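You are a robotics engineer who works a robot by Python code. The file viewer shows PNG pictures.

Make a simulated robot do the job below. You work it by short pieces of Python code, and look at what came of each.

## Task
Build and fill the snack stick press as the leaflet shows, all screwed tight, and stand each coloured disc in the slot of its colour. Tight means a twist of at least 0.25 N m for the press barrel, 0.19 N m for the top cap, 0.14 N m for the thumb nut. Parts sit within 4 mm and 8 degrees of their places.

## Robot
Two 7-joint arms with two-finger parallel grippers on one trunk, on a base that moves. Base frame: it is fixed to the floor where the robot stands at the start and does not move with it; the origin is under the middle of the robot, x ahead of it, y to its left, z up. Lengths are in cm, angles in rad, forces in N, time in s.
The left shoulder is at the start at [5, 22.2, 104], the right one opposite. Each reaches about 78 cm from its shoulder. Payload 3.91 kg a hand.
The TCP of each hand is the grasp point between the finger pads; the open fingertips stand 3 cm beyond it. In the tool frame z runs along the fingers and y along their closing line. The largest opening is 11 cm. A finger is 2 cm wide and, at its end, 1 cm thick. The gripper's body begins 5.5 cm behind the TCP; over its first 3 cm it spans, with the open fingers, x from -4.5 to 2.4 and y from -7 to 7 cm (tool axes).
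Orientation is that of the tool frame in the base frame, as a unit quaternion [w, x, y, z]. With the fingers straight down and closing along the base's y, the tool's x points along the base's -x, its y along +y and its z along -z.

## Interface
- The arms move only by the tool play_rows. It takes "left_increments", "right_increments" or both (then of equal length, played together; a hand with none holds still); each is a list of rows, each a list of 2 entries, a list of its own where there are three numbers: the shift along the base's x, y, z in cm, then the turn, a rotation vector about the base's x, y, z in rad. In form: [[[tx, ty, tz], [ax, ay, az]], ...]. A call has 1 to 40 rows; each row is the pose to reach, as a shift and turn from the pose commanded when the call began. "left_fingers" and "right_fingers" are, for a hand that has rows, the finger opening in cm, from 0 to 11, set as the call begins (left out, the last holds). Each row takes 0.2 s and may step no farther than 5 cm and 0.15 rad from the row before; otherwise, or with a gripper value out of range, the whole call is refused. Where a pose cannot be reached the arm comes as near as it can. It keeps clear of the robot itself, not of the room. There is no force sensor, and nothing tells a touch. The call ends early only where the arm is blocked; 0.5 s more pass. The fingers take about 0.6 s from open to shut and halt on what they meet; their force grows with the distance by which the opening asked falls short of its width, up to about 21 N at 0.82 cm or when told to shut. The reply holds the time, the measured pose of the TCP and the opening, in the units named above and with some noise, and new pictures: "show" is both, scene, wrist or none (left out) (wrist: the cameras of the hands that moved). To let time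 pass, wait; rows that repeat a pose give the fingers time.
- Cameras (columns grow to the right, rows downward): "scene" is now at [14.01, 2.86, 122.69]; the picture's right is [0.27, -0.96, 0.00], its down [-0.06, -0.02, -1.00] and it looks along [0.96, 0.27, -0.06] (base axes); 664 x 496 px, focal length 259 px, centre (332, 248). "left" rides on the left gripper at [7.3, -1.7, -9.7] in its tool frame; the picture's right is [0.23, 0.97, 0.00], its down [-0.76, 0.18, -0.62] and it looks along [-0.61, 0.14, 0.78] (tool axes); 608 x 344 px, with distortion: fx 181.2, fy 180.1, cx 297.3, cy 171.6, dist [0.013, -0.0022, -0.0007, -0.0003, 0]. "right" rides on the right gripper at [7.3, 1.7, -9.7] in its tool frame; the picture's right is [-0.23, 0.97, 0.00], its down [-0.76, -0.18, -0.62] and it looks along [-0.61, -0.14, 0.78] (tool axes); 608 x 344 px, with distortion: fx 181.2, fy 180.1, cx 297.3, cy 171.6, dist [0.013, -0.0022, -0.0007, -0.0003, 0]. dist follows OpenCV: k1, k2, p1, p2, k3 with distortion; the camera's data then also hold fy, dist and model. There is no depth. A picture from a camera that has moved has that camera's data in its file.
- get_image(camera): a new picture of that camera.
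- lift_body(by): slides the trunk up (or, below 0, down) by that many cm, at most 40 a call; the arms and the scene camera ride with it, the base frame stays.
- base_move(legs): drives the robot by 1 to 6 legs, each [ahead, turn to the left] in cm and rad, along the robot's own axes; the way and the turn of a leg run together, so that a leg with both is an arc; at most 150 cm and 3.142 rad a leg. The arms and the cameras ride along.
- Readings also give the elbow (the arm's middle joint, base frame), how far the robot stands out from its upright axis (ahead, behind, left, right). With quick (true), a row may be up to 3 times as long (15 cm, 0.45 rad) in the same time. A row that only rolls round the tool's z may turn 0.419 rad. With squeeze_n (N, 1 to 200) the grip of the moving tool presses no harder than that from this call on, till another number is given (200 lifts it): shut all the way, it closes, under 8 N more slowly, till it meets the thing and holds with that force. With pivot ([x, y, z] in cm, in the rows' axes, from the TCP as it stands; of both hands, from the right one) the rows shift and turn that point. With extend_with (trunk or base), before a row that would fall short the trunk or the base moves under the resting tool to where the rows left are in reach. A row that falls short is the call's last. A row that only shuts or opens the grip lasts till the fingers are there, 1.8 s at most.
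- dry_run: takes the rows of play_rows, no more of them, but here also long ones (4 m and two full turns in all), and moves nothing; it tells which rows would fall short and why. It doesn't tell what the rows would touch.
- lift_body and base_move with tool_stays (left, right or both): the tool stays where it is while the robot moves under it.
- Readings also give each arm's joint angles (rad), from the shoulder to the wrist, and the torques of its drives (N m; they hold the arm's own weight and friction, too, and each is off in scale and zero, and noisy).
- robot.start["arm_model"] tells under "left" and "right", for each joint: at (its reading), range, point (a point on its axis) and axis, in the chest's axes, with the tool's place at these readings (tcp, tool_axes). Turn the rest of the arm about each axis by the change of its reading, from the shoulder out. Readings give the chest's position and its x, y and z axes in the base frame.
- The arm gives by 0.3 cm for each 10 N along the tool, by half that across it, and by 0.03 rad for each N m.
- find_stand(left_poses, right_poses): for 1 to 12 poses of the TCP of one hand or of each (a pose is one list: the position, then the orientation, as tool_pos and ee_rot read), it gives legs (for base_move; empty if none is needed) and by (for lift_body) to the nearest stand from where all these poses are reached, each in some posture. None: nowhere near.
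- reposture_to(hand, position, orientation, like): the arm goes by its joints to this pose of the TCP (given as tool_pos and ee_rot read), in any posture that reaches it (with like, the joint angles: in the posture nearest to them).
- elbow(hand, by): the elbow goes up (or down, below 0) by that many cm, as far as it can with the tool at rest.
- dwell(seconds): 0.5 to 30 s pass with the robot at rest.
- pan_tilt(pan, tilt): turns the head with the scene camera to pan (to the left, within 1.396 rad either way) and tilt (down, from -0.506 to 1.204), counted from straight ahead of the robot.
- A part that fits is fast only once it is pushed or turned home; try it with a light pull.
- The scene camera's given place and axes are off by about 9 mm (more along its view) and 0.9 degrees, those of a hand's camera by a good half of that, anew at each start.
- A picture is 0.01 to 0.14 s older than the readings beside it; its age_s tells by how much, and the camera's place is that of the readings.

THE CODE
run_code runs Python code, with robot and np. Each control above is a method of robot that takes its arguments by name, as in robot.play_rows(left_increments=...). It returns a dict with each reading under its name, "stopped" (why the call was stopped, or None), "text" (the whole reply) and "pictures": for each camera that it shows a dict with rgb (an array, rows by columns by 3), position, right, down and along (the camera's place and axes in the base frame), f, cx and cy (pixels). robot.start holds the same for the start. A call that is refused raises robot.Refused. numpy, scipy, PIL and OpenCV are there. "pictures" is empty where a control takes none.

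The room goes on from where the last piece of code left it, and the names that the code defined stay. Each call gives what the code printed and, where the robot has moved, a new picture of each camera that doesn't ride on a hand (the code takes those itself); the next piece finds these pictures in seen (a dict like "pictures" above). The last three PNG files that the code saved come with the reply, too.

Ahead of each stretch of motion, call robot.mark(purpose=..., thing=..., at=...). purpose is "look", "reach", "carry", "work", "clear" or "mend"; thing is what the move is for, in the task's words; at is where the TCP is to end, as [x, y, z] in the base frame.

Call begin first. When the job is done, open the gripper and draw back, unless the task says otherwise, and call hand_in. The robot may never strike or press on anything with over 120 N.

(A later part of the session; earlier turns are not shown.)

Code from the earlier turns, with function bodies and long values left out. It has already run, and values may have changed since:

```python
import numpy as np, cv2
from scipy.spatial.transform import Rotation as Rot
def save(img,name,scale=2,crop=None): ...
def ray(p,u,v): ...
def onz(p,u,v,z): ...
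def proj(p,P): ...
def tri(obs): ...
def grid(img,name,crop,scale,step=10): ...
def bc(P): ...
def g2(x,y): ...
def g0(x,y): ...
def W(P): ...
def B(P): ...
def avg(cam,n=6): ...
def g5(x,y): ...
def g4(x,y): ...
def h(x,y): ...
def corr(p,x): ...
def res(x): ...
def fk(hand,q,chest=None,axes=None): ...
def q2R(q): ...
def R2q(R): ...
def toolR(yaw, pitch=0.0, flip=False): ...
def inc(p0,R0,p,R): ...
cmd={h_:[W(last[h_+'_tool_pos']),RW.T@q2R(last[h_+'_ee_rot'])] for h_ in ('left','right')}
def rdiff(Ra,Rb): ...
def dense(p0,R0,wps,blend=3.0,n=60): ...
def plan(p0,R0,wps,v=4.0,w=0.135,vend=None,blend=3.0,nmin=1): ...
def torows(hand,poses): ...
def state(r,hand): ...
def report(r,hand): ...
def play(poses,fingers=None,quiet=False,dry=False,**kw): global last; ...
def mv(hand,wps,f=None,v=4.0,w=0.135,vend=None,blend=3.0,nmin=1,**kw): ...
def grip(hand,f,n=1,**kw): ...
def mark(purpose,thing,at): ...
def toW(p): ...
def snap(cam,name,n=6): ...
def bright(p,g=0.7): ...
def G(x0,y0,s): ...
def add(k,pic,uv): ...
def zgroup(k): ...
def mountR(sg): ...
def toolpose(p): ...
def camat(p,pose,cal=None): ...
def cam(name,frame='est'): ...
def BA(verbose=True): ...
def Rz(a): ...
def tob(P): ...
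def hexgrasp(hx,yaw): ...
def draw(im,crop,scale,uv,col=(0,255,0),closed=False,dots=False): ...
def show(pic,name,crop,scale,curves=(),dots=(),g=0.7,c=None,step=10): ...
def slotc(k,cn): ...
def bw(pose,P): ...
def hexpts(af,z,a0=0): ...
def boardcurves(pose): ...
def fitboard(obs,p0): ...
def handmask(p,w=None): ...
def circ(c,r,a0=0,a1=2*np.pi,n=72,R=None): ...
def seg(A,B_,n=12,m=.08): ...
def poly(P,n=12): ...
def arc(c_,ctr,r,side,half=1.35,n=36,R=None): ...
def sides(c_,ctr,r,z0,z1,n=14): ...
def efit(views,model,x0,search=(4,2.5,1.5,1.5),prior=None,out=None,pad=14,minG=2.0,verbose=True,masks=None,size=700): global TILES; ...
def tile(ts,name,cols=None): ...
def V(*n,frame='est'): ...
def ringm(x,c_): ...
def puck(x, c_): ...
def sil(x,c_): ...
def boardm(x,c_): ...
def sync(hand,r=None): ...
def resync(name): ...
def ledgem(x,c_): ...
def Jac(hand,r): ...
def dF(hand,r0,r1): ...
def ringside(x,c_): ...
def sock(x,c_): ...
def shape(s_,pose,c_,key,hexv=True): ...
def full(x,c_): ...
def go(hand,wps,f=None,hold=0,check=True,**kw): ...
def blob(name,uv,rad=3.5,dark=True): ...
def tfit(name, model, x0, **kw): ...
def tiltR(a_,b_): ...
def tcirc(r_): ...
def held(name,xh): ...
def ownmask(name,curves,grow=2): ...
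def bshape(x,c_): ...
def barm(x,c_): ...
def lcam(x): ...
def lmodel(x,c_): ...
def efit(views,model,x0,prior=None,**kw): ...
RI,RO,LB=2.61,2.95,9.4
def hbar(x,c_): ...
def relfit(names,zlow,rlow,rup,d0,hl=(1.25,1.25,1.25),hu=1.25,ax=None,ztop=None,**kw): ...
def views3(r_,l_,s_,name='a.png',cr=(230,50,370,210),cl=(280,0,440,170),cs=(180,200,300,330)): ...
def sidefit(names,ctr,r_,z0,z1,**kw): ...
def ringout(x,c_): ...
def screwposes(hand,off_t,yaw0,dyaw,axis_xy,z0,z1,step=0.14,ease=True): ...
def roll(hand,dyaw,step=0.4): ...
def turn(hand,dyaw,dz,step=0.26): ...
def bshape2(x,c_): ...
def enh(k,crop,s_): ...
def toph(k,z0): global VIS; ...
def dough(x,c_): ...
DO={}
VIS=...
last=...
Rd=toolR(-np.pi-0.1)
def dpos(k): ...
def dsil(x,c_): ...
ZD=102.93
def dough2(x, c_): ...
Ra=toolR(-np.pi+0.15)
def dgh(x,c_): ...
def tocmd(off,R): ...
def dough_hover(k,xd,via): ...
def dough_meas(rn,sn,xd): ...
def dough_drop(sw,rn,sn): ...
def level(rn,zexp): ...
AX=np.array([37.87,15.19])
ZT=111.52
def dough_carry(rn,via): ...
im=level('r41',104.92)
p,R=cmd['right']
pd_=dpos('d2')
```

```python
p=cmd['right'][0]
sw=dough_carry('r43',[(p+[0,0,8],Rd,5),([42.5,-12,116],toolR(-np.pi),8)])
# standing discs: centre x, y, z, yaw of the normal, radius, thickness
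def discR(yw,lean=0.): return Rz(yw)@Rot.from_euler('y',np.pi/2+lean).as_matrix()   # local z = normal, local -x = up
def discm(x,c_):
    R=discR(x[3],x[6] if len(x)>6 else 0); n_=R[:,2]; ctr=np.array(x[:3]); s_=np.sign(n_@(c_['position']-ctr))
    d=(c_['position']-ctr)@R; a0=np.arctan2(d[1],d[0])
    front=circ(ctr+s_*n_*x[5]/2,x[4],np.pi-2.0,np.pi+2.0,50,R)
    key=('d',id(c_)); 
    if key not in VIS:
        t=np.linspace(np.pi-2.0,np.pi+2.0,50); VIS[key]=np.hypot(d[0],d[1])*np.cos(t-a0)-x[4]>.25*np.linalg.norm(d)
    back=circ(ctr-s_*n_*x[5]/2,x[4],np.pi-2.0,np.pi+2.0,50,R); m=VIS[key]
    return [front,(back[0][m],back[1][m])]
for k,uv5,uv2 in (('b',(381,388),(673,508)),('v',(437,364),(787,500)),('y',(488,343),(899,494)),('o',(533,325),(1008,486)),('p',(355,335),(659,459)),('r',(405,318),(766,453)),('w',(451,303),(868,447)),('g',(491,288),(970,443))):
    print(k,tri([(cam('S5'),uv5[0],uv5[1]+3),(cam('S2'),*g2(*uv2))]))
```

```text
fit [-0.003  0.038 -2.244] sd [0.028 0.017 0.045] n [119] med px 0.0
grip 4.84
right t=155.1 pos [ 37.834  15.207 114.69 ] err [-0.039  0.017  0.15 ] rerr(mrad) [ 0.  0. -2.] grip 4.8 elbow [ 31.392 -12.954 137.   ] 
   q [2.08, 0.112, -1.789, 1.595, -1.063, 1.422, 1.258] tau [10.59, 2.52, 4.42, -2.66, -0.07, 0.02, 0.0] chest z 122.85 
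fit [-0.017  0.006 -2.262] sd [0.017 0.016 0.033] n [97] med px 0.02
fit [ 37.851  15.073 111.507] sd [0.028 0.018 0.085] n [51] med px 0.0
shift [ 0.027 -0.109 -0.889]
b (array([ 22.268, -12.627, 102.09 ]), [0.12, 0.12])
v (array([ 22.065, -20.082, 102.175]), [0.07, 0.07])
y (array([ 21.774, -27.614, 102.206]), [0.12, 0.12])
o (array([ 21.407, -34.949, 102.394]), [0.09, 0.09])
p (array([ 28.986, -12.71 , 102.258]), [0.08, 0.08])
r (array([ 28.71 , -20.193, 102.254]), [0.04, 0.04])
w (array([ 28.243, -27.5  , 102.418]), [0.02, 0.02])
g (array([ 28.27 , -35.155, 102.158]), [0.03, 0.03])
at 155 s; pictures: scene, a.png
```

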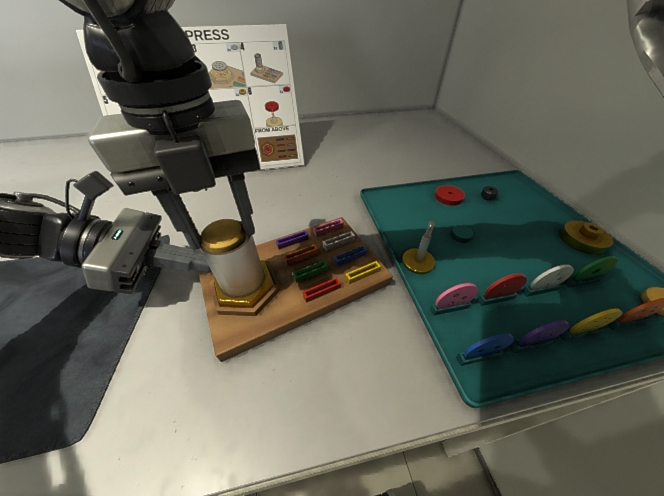

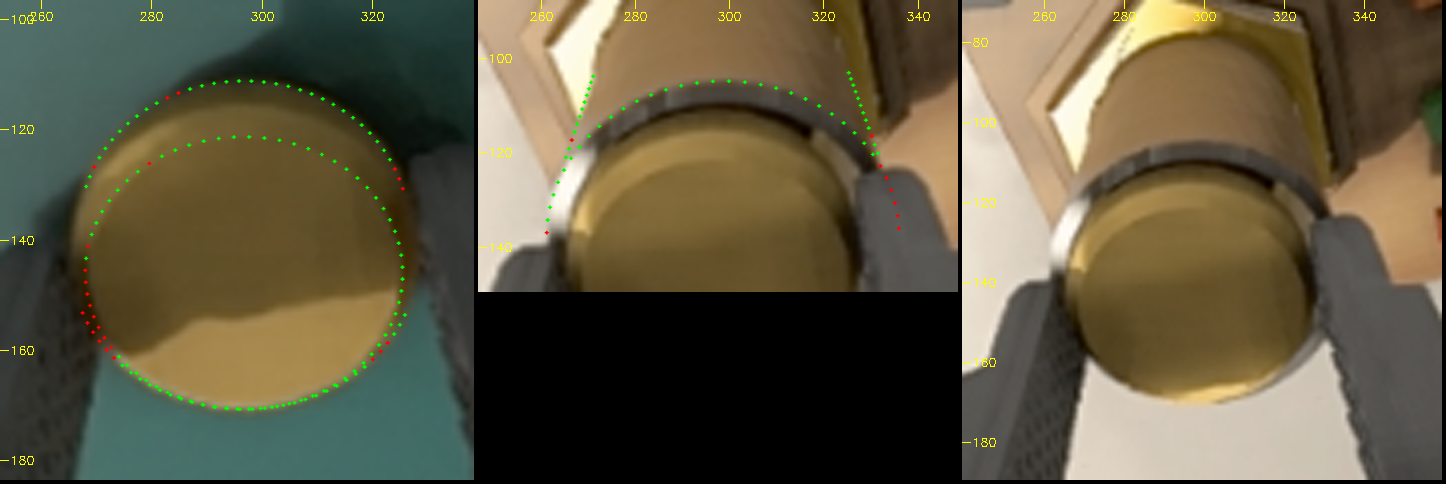

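```python
AX=np.array([37.87,15.13])
grip('right',6.2,quiet=True); snap('right','r44'); im=level('r44',106.34)
p,R=cmd['right']; DO['d4'][:2]=[22.15,-42.6]; pd_=dpos('d4'); R4=toolR(-1.65)
mark('reach','dough piece 4',pd_)
r=go('right',[(p+[0,-1,2.0],R,1.5),([32,-18,115],toolR(-2.35),10),(pd_+[0.3,1,11],R4,5),(pd_+[0,0,3.0],R4)],v=4.4,vend=.25); print(r['stands out'])
snap('right','r45'); snap('scene','s45')
xd=efit(V('r45'),dgh,[22.15,-42.6,100.83],prior=lambda x:(x[2]-100.83)/.05,search=(6,3,1.5,1.2),size=560); tile([im]+TILES,'a.png'); print(cam('r45')['tool'][0],cmd['right'][0])
show('r45','b.png',(0,0,608,344),2.4,step=20)
```

```text
barrel top [ 37.889  15.186 111.461] rel. TCP [ 0.069 -0.116 -3.187] rel. cmd [ 0.016 -0.004 -3.079]
right t=160.3 pos [ 22.368 -42.617 106.14 ] err [ 0.218 -0.017  0.21 ] rerr(mrad) [-2. -1.  1.] grip 6.21 elbow [ -6.069 -39.197 123.38 ] 
   q [1.569, 2.049, -1.496, 1.988, -1.543, 1.635, -1.536] tau [-0.05, -0.15, 5.11, -0.78, -0.02, -0.07, -0.01] chest z 122.84 
[51.2, 29.3, 46.8, 58.0]
fit [ 21.979 -42.709 100.775] sd [0.016 0.024 0.05 ] n [123] med px 0.02
[ 22.322 -42.582 106.069] [ 22.15 -42.6  105.93]
at 160 s; pictures: scene, a.png, b.png
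```

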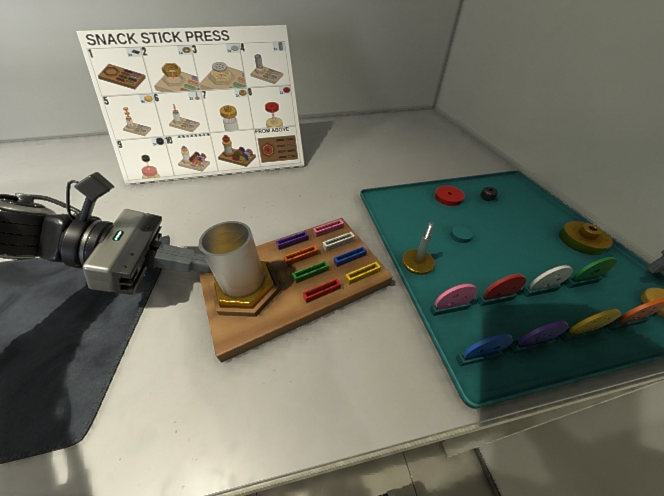

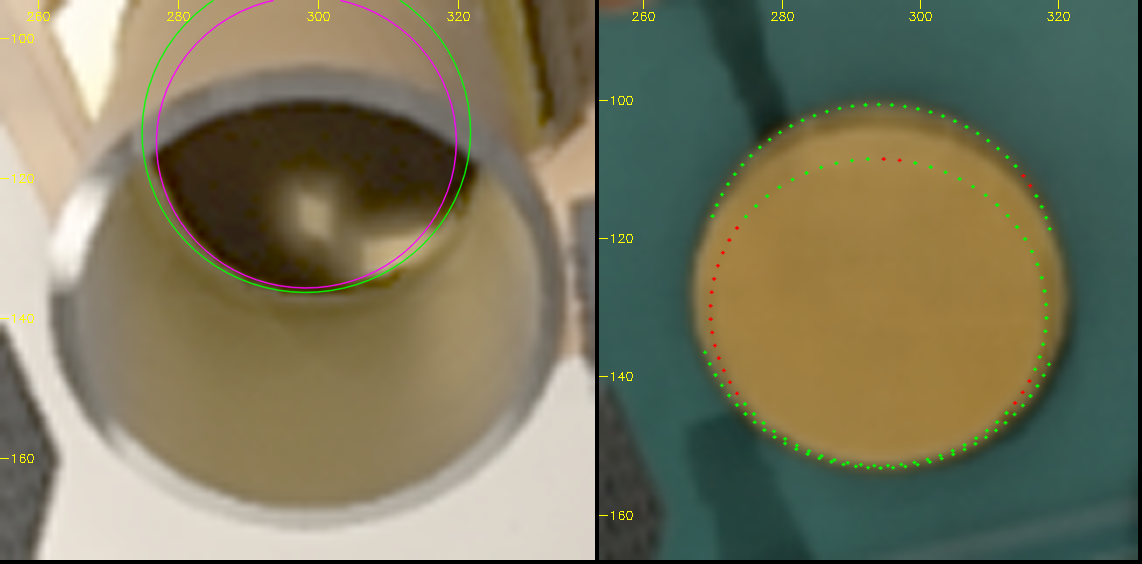

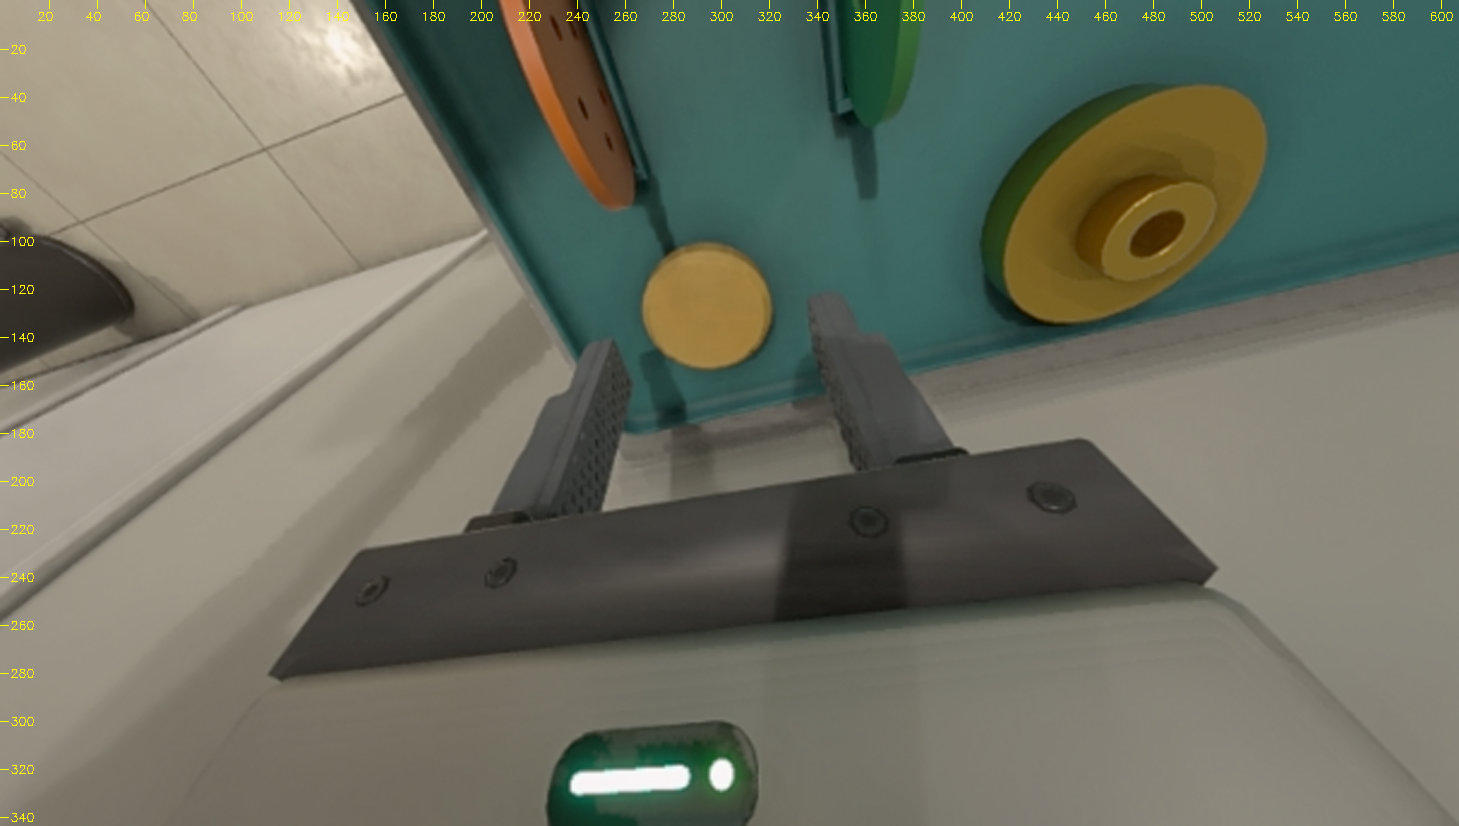

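```python
pd_=cmd['right'][0]+[-0.28,-0.12,0]; pd_[2]=ZD-0.03
go('right',[(pd_+[0,0,1.5],R4,.5),(pd_,R4)],v=1.8,quiet=True)
Ra=toolR(-1.65)
sw=dough_carry('r46',[(pd_+[0.3,0,11],R4,4),([32,-14,116.5],R4,10)])
```

```text
fit [ 0.054  0.045 -2.17 ] sd [0.023 0.013 0.04 ] n [114] med px 0.01
grip 4.72
right t=167.3 pos [ 37.898  15.127 114.62 ] err [0.033 0.05  0.08 ] rerr(mrad) [-1. -3.  1.] grip 4.76 elbow [ 34.189 -13.408 130.17 ] 
   q [1.81, 0.136, -1.492, 1.604, -1.33, 1.672, 0.014] tau [10.8, 0.17, 5.06, -1.63, 0.11, -0.1, 0.03] chest z 123.15 
fit [ 0.062  0.046 -2.156] sd [0.019 0.013 0.03 ] n [105] med px 0.01
fit [ 37.913  15.127 111.526] sd [0.016 0.024 0.08 ] n [50] med px 0.0
shift [ 0.033  0.005 -0.999]
at 167 s; pictures: scene, a.png
```

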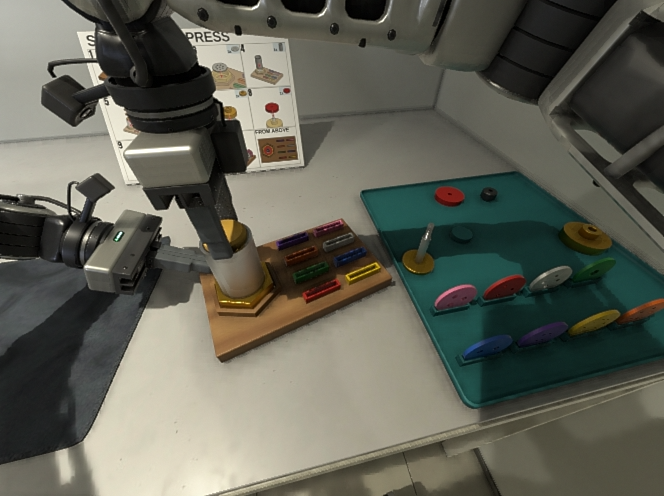

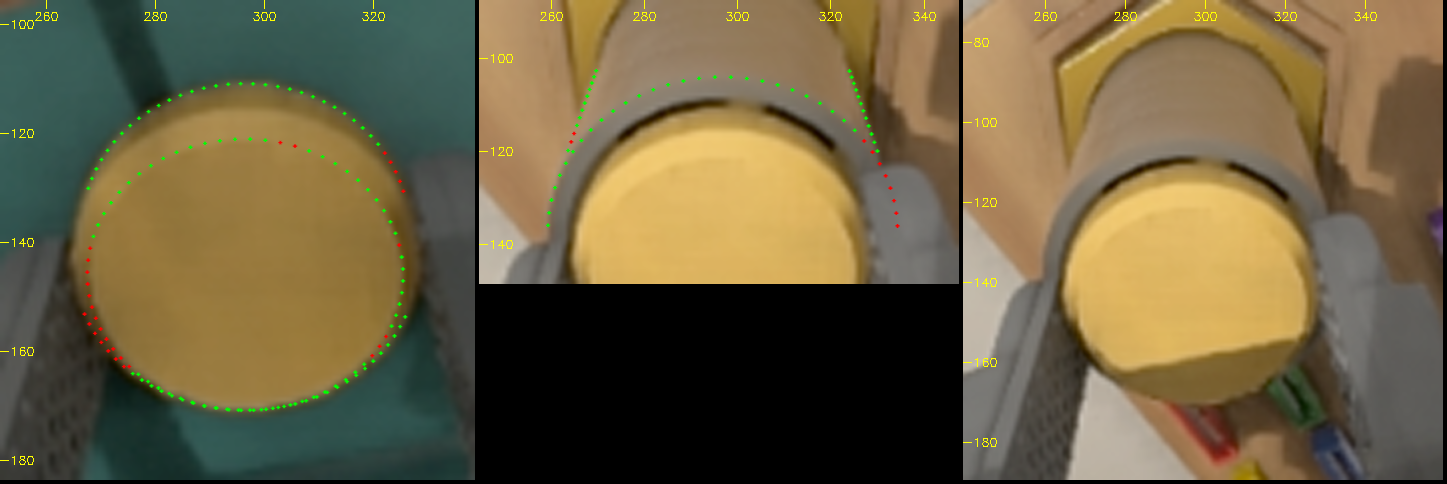

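```python
grip('right',6.0,quiet=True); snap('right','r47'); snap('scene','s47'); im=level('r47',107.76)
ims=[im,show('s47',None,(395,215,445,280),8,step=20),show('S5',None,(303,252,353,318),8,step=20),show('r8',None,(178,80,248,150),7,step=20),show('r1',None,(222,10,277,72),8,step=20),show('r12',None,(500,60,608,170),4.5,step=20)]
tile(ims,'a.png',3)
def plm(x,c_): # x,y, z top of plate, r plate, thickness, z shoulder, r thick, z tip, r thin
    return [arc(c_,x[:3],x[3],'far',1.5),arc(c_,[x[0],x[1],x[2]-x[4]],x[3],'near',1.3),sides(c_,x,x[6],x[2]+1.5,x[5]-.2,10),sides(c_,x,x[8],x[5]+.5,x[7]-.2,10),arc(c_,[x[0],x[1],x[7]],x[8],'far',1.,6),arc(c_,[x[0],x[1],x[5]],x[6],'near',1.,6)]
PLG=efit(V('s47','S5','r1','S4'),plm,[38.0,-12.26,100.0,2.5,.5,105.3,.6,108.2,.37],out='b.png',size=450,search=(2,1.5,1.2))
```

```text
barrel top [ 37.895  15.211 111.596] rel. TCP [ 0.049  0.098 -3.033] rel. cmd [ 0.029  0.135 -2.944]
fit [ 37.959 -12.316 100.162   2.522   0.094 105.695   0.584 107.999   0.388] sd [0.017 0.013 0.055 0.024 0.098 0.108 0.021 0.072 0.017] n [109, 118, 116, 108] med px 0.3
at 168 s; pictures: scene, a.png, b.png
```

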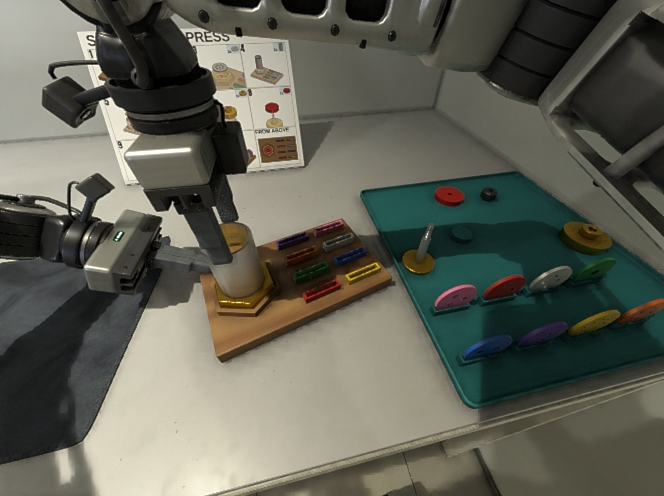

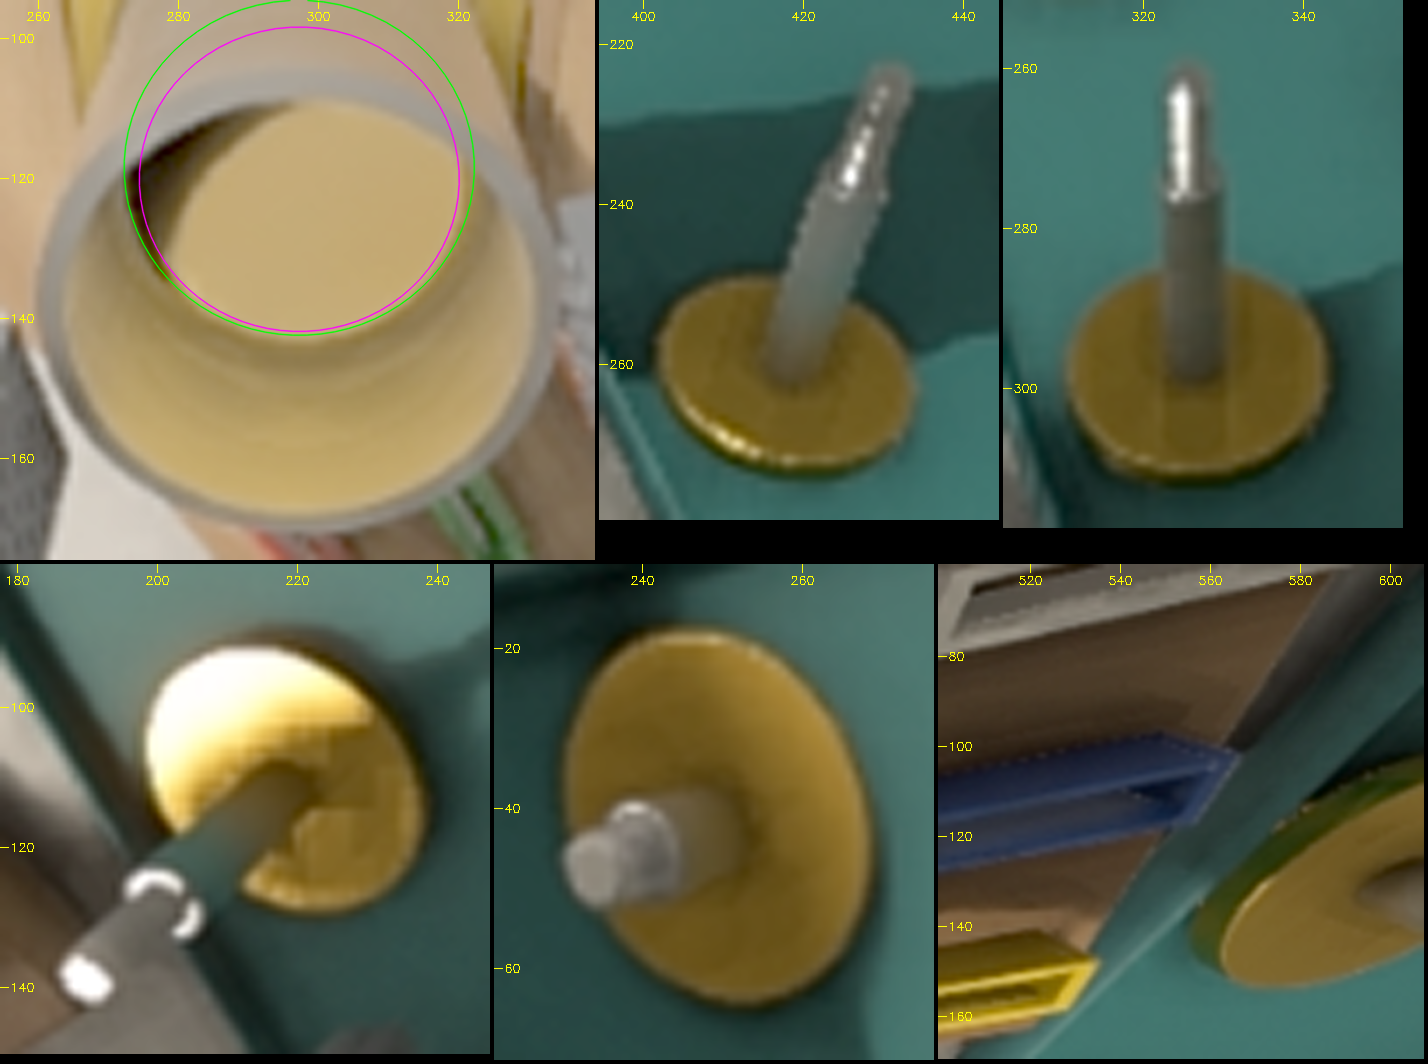

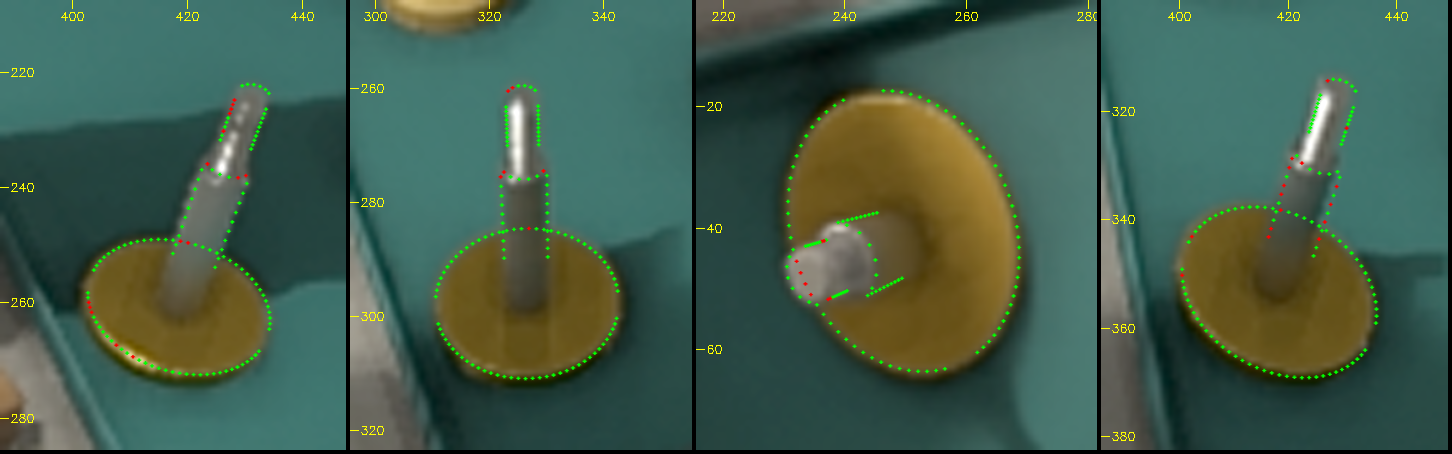

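```python
p,R=cmd['right']; pq=np.array([37.98,-12.3,106.5])
mark('reach','plunger',pq)
go('right',[(p+[0,-1,1.2],R,1.2),([38,-9,115.5],R,3),(pq+[0,0,5.5],R,1.5),(pq,R)],f=3.0,hold=0,v=4.0,vend=.2) if False else None
# the fingers are beside the barrel's rim, so they narrow only once they are above it
PR=plan(p,R,[(p+[0,-0.5,1.3],R,1.0),([38,-9,115.5],R,3),(pq+[0,0,5.5],R,1.5),(pq,R)],v=4.0,vend=.2)
print('tips above rim now:',p[2]-3-ZT)
d=play({'right':PR},dry=True)
r=play({'right':PR},{'right':4.0})
snap('right','r48'); snap('scene','s48')
def plh(x,c_): # plate top centre, tilt, radius
    R=tiltR(x[3],x[4]); c0_=np.array(x[:3]); return [arc(c_,c0_,x[5],'far',1.6,R=R),arc(c_,c0_,x[5],'near',1.4,R=R),arc(c_,c0_-R[:,2]*x[6],x[5],'near',1.3,R=R)]
xp=tfit('r48',plh,[0,0,-6.5,0,0,2.5,.65],prior=lambda x:[x[3]/.002,x[4]/.002,(x[2]-x[6]+(cam('r48')['tool'][0][2]-99.43))/.05],search=(3,2,1.5),size=700); T=list(TILES)
tile(T+[show('r48',None,(220,60,380,220),4.4,step=20)],'a.png')
```

```text
tips above rim now: 0.01999999999999602
dry 12 rows: every row is in reach
right t=170.7 pos [ 37.811 -12.429 106.65 ] err [-0.169 -0.129  0.15 ] rerr(mrad) [-2. -1.  1.] grip 3.95 elbow [ 21.721 -36.181 123.71 ] 
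   q [1.637, 1.054, -1.552, 2.091, -1.506, 1.623, -0.436] tau [8.81, 0.32, 5.19, -0.51, -0.05, -0.07, 0.01] chest z 122.92 
fit [-0.229  0.159 -7.188 -0.001  0.001  2.645  0.008] sd [0.053 0.018 0.126 0.004 0.004 0.025 0.076] n [99] med px 0.0
at 171 s; pictures: scene, a.png
```

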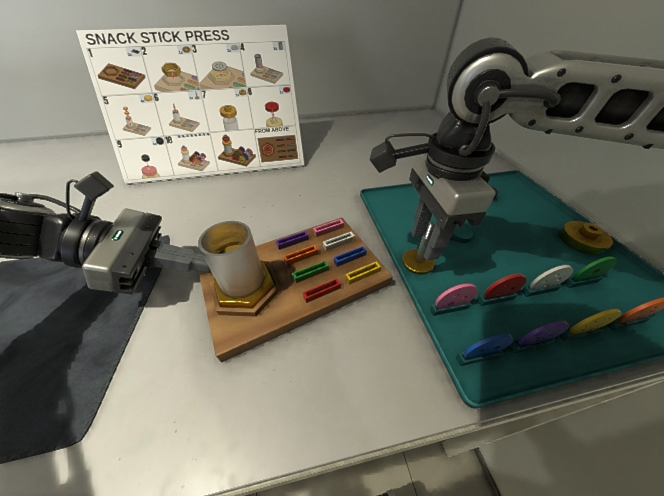

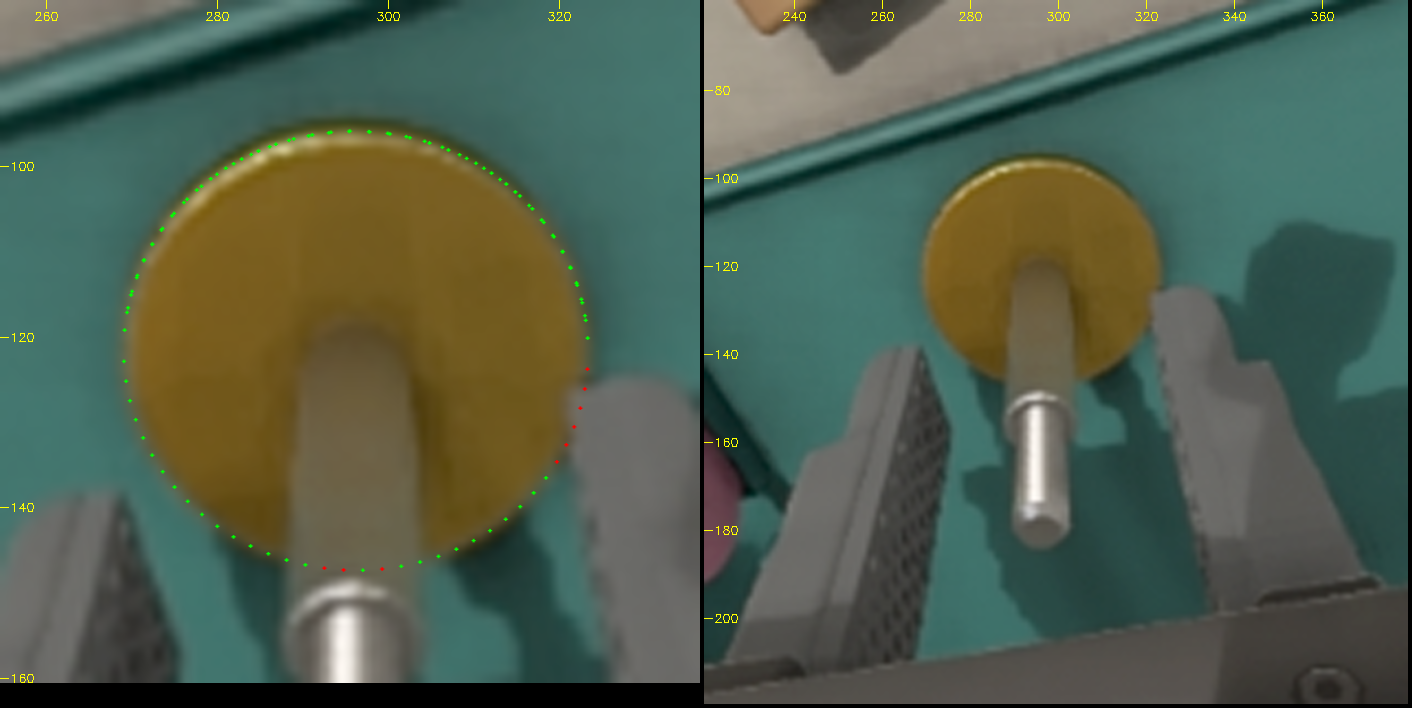

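```python
r=grip('right',0,squeeze_n=200)
snap('right','r49')
def plh(x,c_): # plate top centre, tilt
    R=tiltR(x[3],x[4]); c0_=np.array(x[:3]); up=R[:,2]
    A,T_=sides(c_,[0,0],.385,0,1,2); o=[]
    return [arc(c_,c0_,2.53,'near',2.0,R=R),circ(c0_+up*8.05,.385,n=30,R=R) if False else arc(c_,c0_+up*x[5],.385,'far',1.4,14,R=R)]
xp=tfit('r49',lambda x,c_:[arc(c_,x[:3],2.53,'near',2.6,60)],[0.05,0,-6.55],prior=lambda x:(x[2]+6.55)/.02,search=(2,1.5),size=600); T=list(TILES)
T.append(show('r49',None,(250,80,350,200),5.5,step=20))
R=cmd['right'][1]; o=tocmd([xp[0],xp[1],0],R); ph=np.array([37.88-o[0],15.15-o[1],ZT+7.22+0.6])
mark('carry','plunger',ph)
go('right',[(pq+[0,0,11],R,5),(ph+[0,-6,2.2],R,4),(ph+[0,0,1.8],R,1),(ph,R)],v=3.6,vend=.15)
snap('right','r50'); snap('scene','s50'); snap('left','l14')
T+=[show('r50',None,(250,70,350,200),5.,step=20),show('s50',None,(180,180,270,290),6,step=20)]
tile(T,'a.png',2)
```

```text
right t=171.2 pos [ 37.854 -12.457 106.65 ] err [-0.126 -0.157  0.15 ] rerr(mrad) [-2. -4.  1.] grip 1.09 elbow [ 21.721 -36.181 123.71 ] 
   q [1.637, 1.054, -1.552, 2.089, -1.508, 1.623, -0.438] tau [9.27, 0.15, 5.39, -0.94, 0.04, -0.02, -0.02] chest z 122.92 
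fit [ 0.084  0.052 -6.546] sd [0.018 0.015 0.038] n [46] med px 0.0
right t=174.6 pos [ 37.972  15.096 119.46 ] err [0.047 0.034 0.12 ] rerr(mrad) [-2. -4.  1.] grip 1.09 elbow [ 32.635 -12.664 133.99 ] 
   q [1.95, 0.122, -1.503, 1.527, -1.199, 1.698, -0.035] tau [11.33, 2.42, 5.39, -2.82, -0.1, 0.01, -0.06] chest z 123.03
at 175 s; pictures: scene, a.png
```

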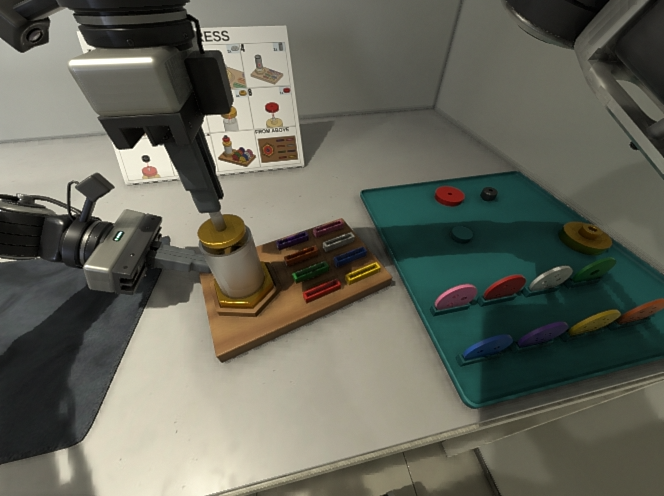

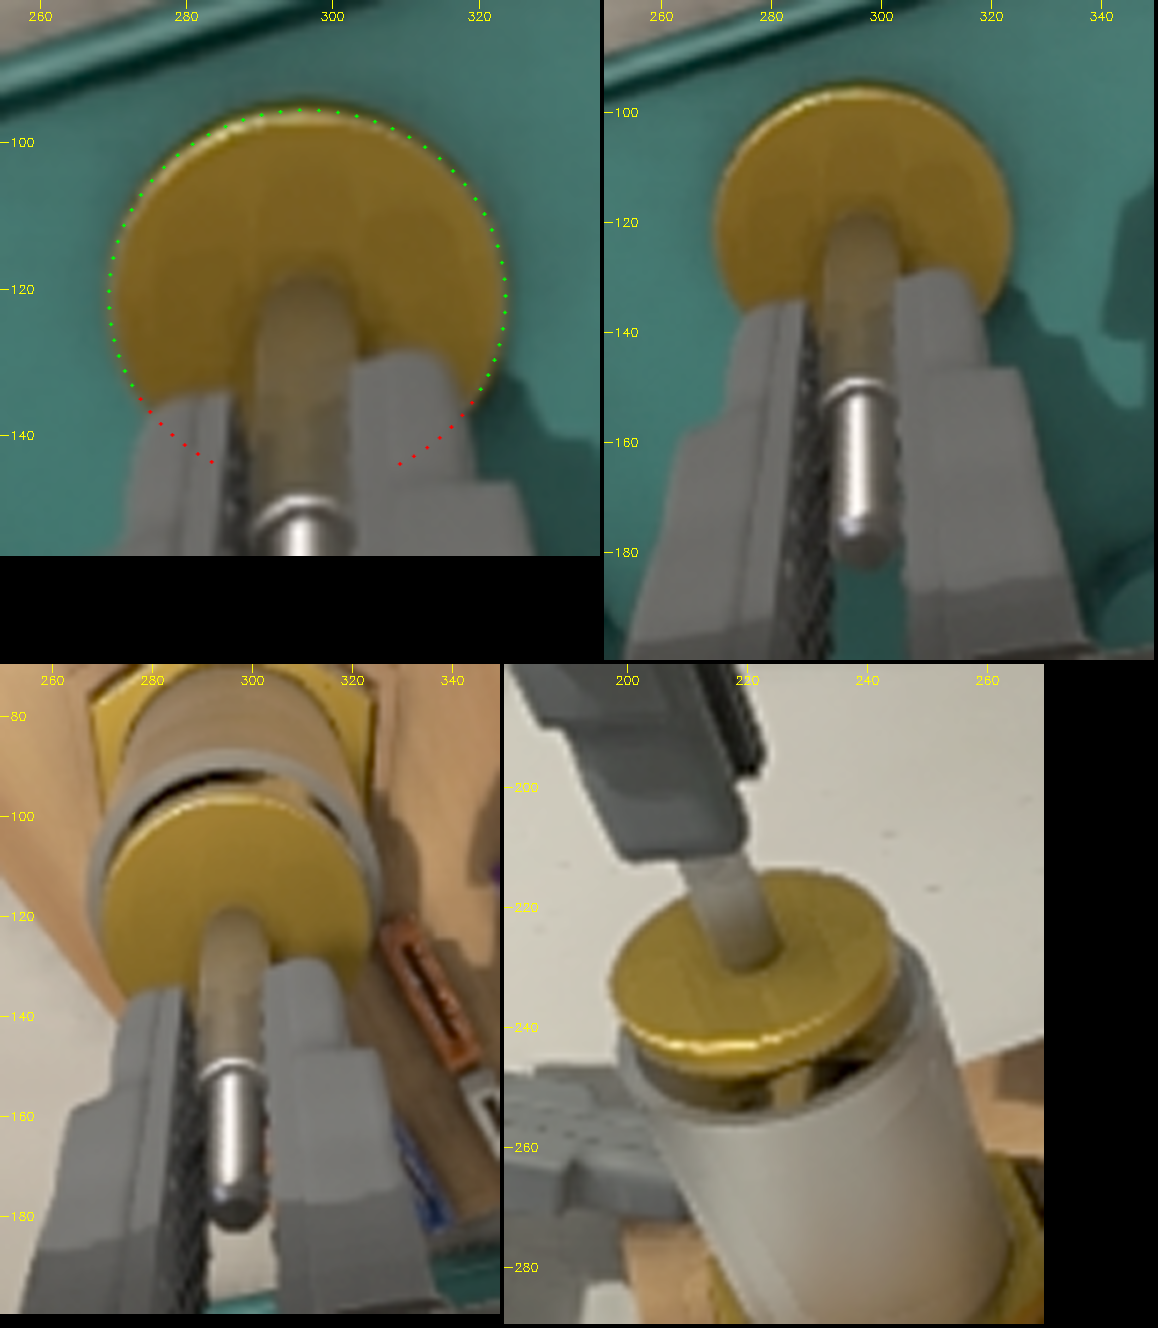

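```python
views=V('r50','s50')
for i,(k,c_) in enumerate(views): c_['i']=i
def m(x,c_):
    i=c_['i']; lo=np.array([x[3+2*i],x[4+2*i],ZT]); up=lo+x[:3]
    if i==0: return [arc(c_,lo,RO,'near',1.6),arc(c_,lo,RI,'near',1.0,24),arc(c_,up,x[7],'near',2.0,50)]
    return [arc(c_,lo,RI,'near',1.2),sides(c_,lo,RO,ZT-4,ZT-.3,12),arc(c_,up,x[7],'far',1.5),arc(c_,up-[0,0,.65],x[7],'near',1.2)]
xr=efit(views,m,[0,0,1.35,37.9,15.15,37.85,15.05,2.52],search=(2,1.5,1.2),out='a.png',size=700)
```

```text
fit [ 0.01  -0.04   1.504 37.897 15.105 37.877 15.1    2.512] sd [0.024 0.021 0.031 0.016 0.013 0.03  0.018 0.012] n [100, 130] med px 0.13
at 175 s; pictures: a.png
```

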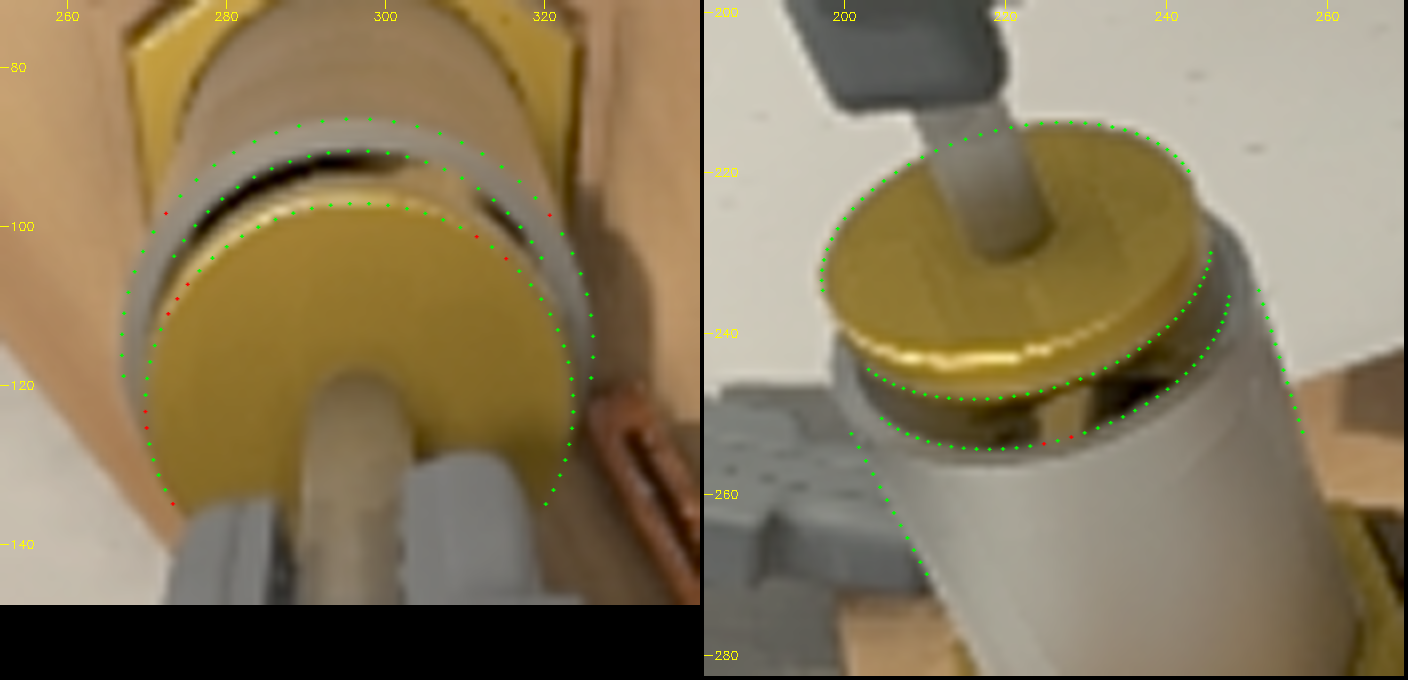

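```python
p,R=cmd['right']; r0=last
r=mv('right',[(p+[0,0,-1.35],R)],v=0.8); f=dF('right',r0,r)
ez=state(r,'right')[0][2]-cmd['right'][0][2]
if f[2]>-5 and ez<0.35:
    r=mv('right',[(p+[0,0,-4.6],R)],v=1.2,vend=.2); f=dF('right',r0,r)
snap('right','r51'); snap('scene','s51')
tile([show('r51',None,(250,70,350,200),5.,step=20),show('s51',None,(180,180,270,290),6,step=20)],'a.png')
```

```text
right t=175.7 pos [ 37.843  14.966 118.1  ] err [-0.082 -0.097  0.11 ] rerr(mrad) [-2. -4.  1.] grip 1.09 elbow [ 33.235 -13.072 133.69 ] 
   q [1.927, 0.131, -1.518, 1.555, -1.22, 1.674, -0.026] tau [11.64, 2.29, 5.42, -2.25, -0.04, -0.07, -0.03] chest z 123.04 
   force by hand (N) [-1.2  0.1 -0.3] torque [ 0.05 -0.16 -0.03]
right t=177.2 pos [ 37.949  15.171 115.13 ] err [0.023 0.108 0.39 ] rerr(mrad) [-2. -4.  1.] grip 1.09 elbow [ 33.547 -13.34  131.9  ] 
   q [1.878, 0.134, -1.555, 1.592, -1.267, 1.623, -0.009] tau [8.38, 0.12, 2.68, -1.55, -0.09, -0.25, -0.04] chest z 123.06 
   force by hand (N) [ -1.1   2.5 -10.2] torque [-0.2  -0.21 -0.01]
at 177 s; pictures: scene, a.png
```

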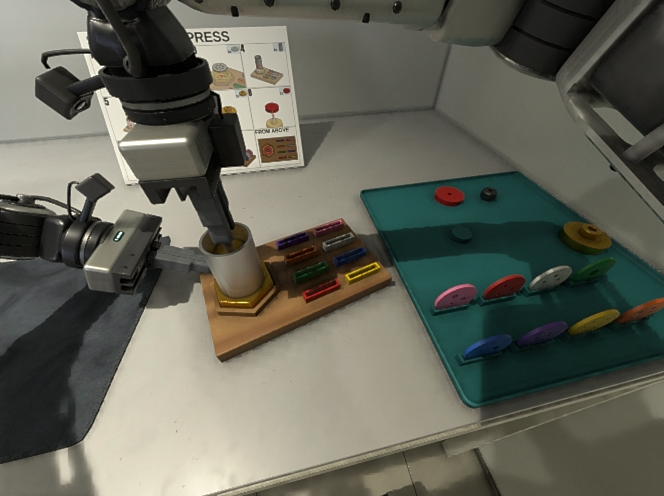

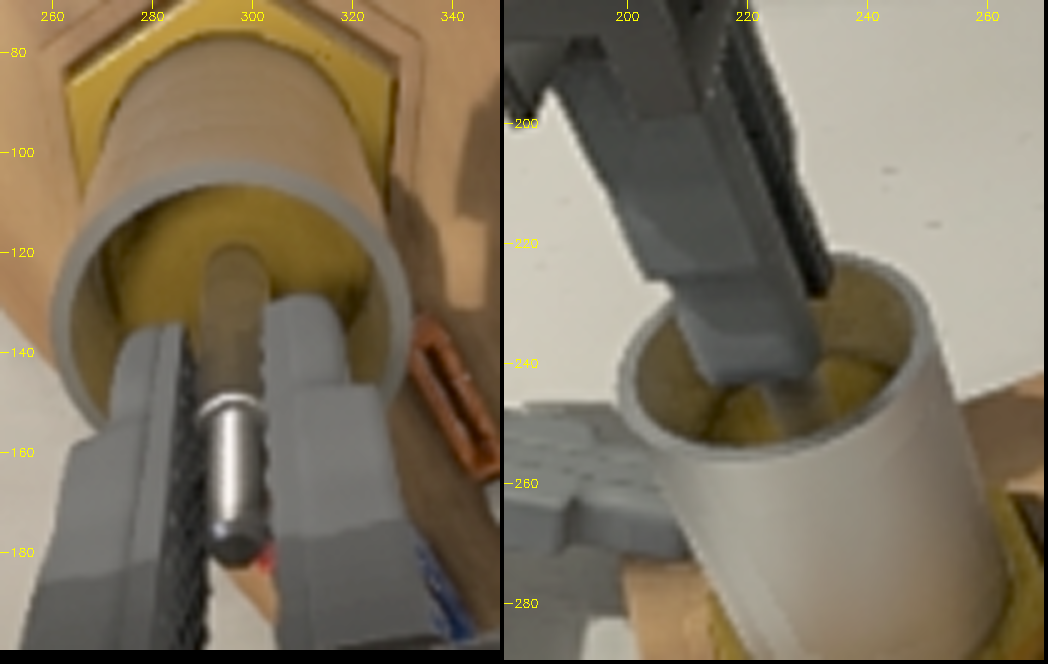

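```python
def capm(x,c_): # x,y,z top of body, r, height, z boss top, r boss, r hole
    L_=[circ(x[:3],x[3]),arc(c_,[x[0],x[1],x[2]-x[4]],x[3],'near',1.2),circ([x[0],x[1],x[5]],x[6],n=40),circ([x[0],x[1],x[5]],x[7],n=30)]
    return L_
CAP=efit(V('r45','S5','s47','r1'),capm,[35.9,-43.35,101.2,3.5,1.7,102.4,1.3,.65],out='a.png',size=450,search=(3,2,1.5,1.2))
efit(V('r45'),capm,CAP,prior=lambda x:(x[2]-x[4]-99.43)/.02,search=(4,2,1.5,1.2),out='b.png')
```

```text
fit [ 35.884 -43.442 100.979   3.523   1.622 102.242   1.394   0.602] sd [0.02  0.032 0.031 0.016 0.038 0.032 0.022 0.024] n [64, 170, 175, 96] med px 0.21
fit [ 35.585 -43.446 101.067   3.462   1.637 102.348   1.389   0.656] sd [0.033 0.024 0.046 0.014 0.029 0.042 0.013 0.014] n [176] med px 0.0
at 177 s; pictures: a.png, b.png
```

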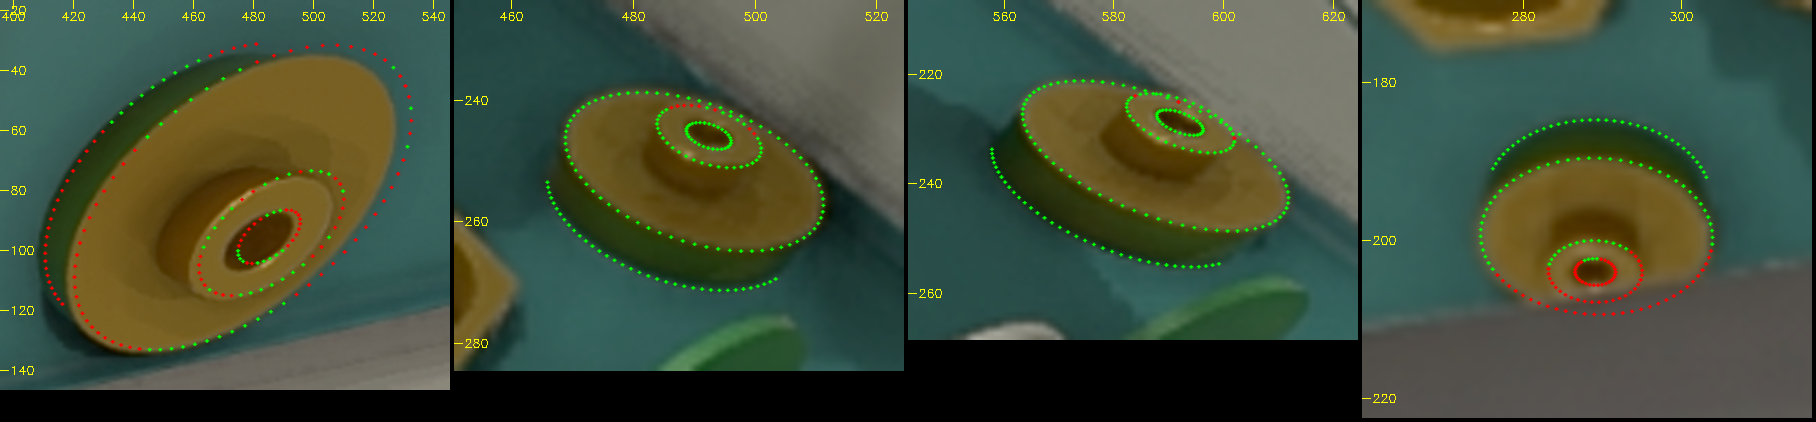

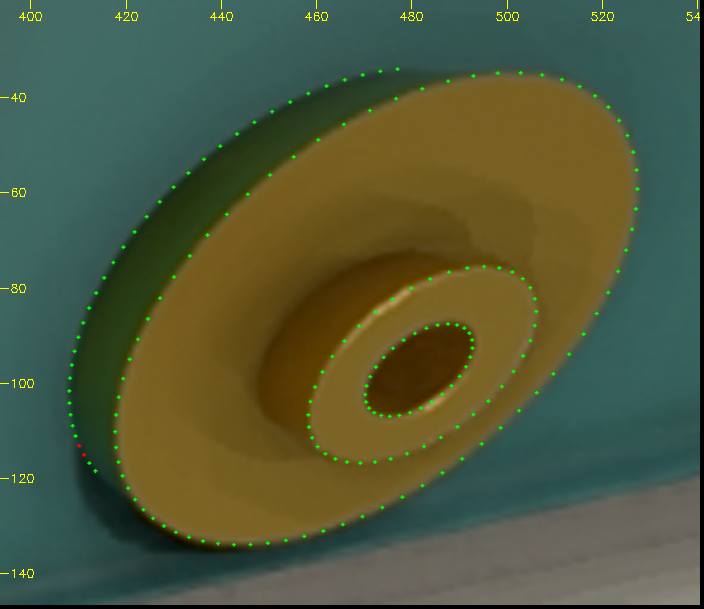

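```python
p,R=cmd['right']
mark('clear','plunger',p+[0,-6,2])
play({'right':[(p+[0,0,0.3],R)]*2},{'right':8.2},quiet=True)
snap('right','r52'); snap('scene','s52')
pc=np.array([35.7,-43.45,102.65]); Rc=toolR(-1.25)
mark('reach','top cap',pc)
r=go('right',[(p+[0,-5,1.5],R,3),([37,-30,113],toolR(-1.35),8),(pc+[0,0,5],Rc,3),(pc+[0,0,2.6],Rc)],v=4.4,vend=.25); print(r['stands out'])
snap('right','r53'); snap('scene','s53')
CAP=efit(V('r53'),capm,[35.7,-43.45,101.05,3.47,1.63,102.33,1.39,.655],prior=lambda x:(x[2]-x[4]-99.43)/.02,search=(4,2,1.5,1.2),size=600); print(cam('r53')['tool'][0],cmd['right'][0])
tile(TILES+[show('r52',None,(240,80,360,210),4.5,step=20),show('s53',None,(180,160,280,290),4.5,step=20)],'a.png')
```

```text
right t=182.0 pos [ 35.817 -43.45  105.28 ] err [ 0.117 -0.     0.03 ] rerr(mrad) [-1.  4.  5.] grip 8.2 elbow [  7.053 -41.484 122.88 ] 
   q [1.618, 1.588, -1.567, 1.576, -1.574, 1.627, -1.892] tau [5.12, -0.82, 5.53, -0.57, -0.03, -0.09, 0.03] chest z 122.82 
[51.2, 29.3, 46.6, 59.2]
fit [ 35.756 -43.592 101.029   3.479   1.599 102.276   1.395   0.664] sd [0.008 0.039 0.081 0.024 0.072 0.071 0.014 0.014] n [177] med px 0.0
[ 35.798 -43.52  105.323] [ 35.7  -43.45 105.25]
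at 182 s; pictures: scene, a.png
```

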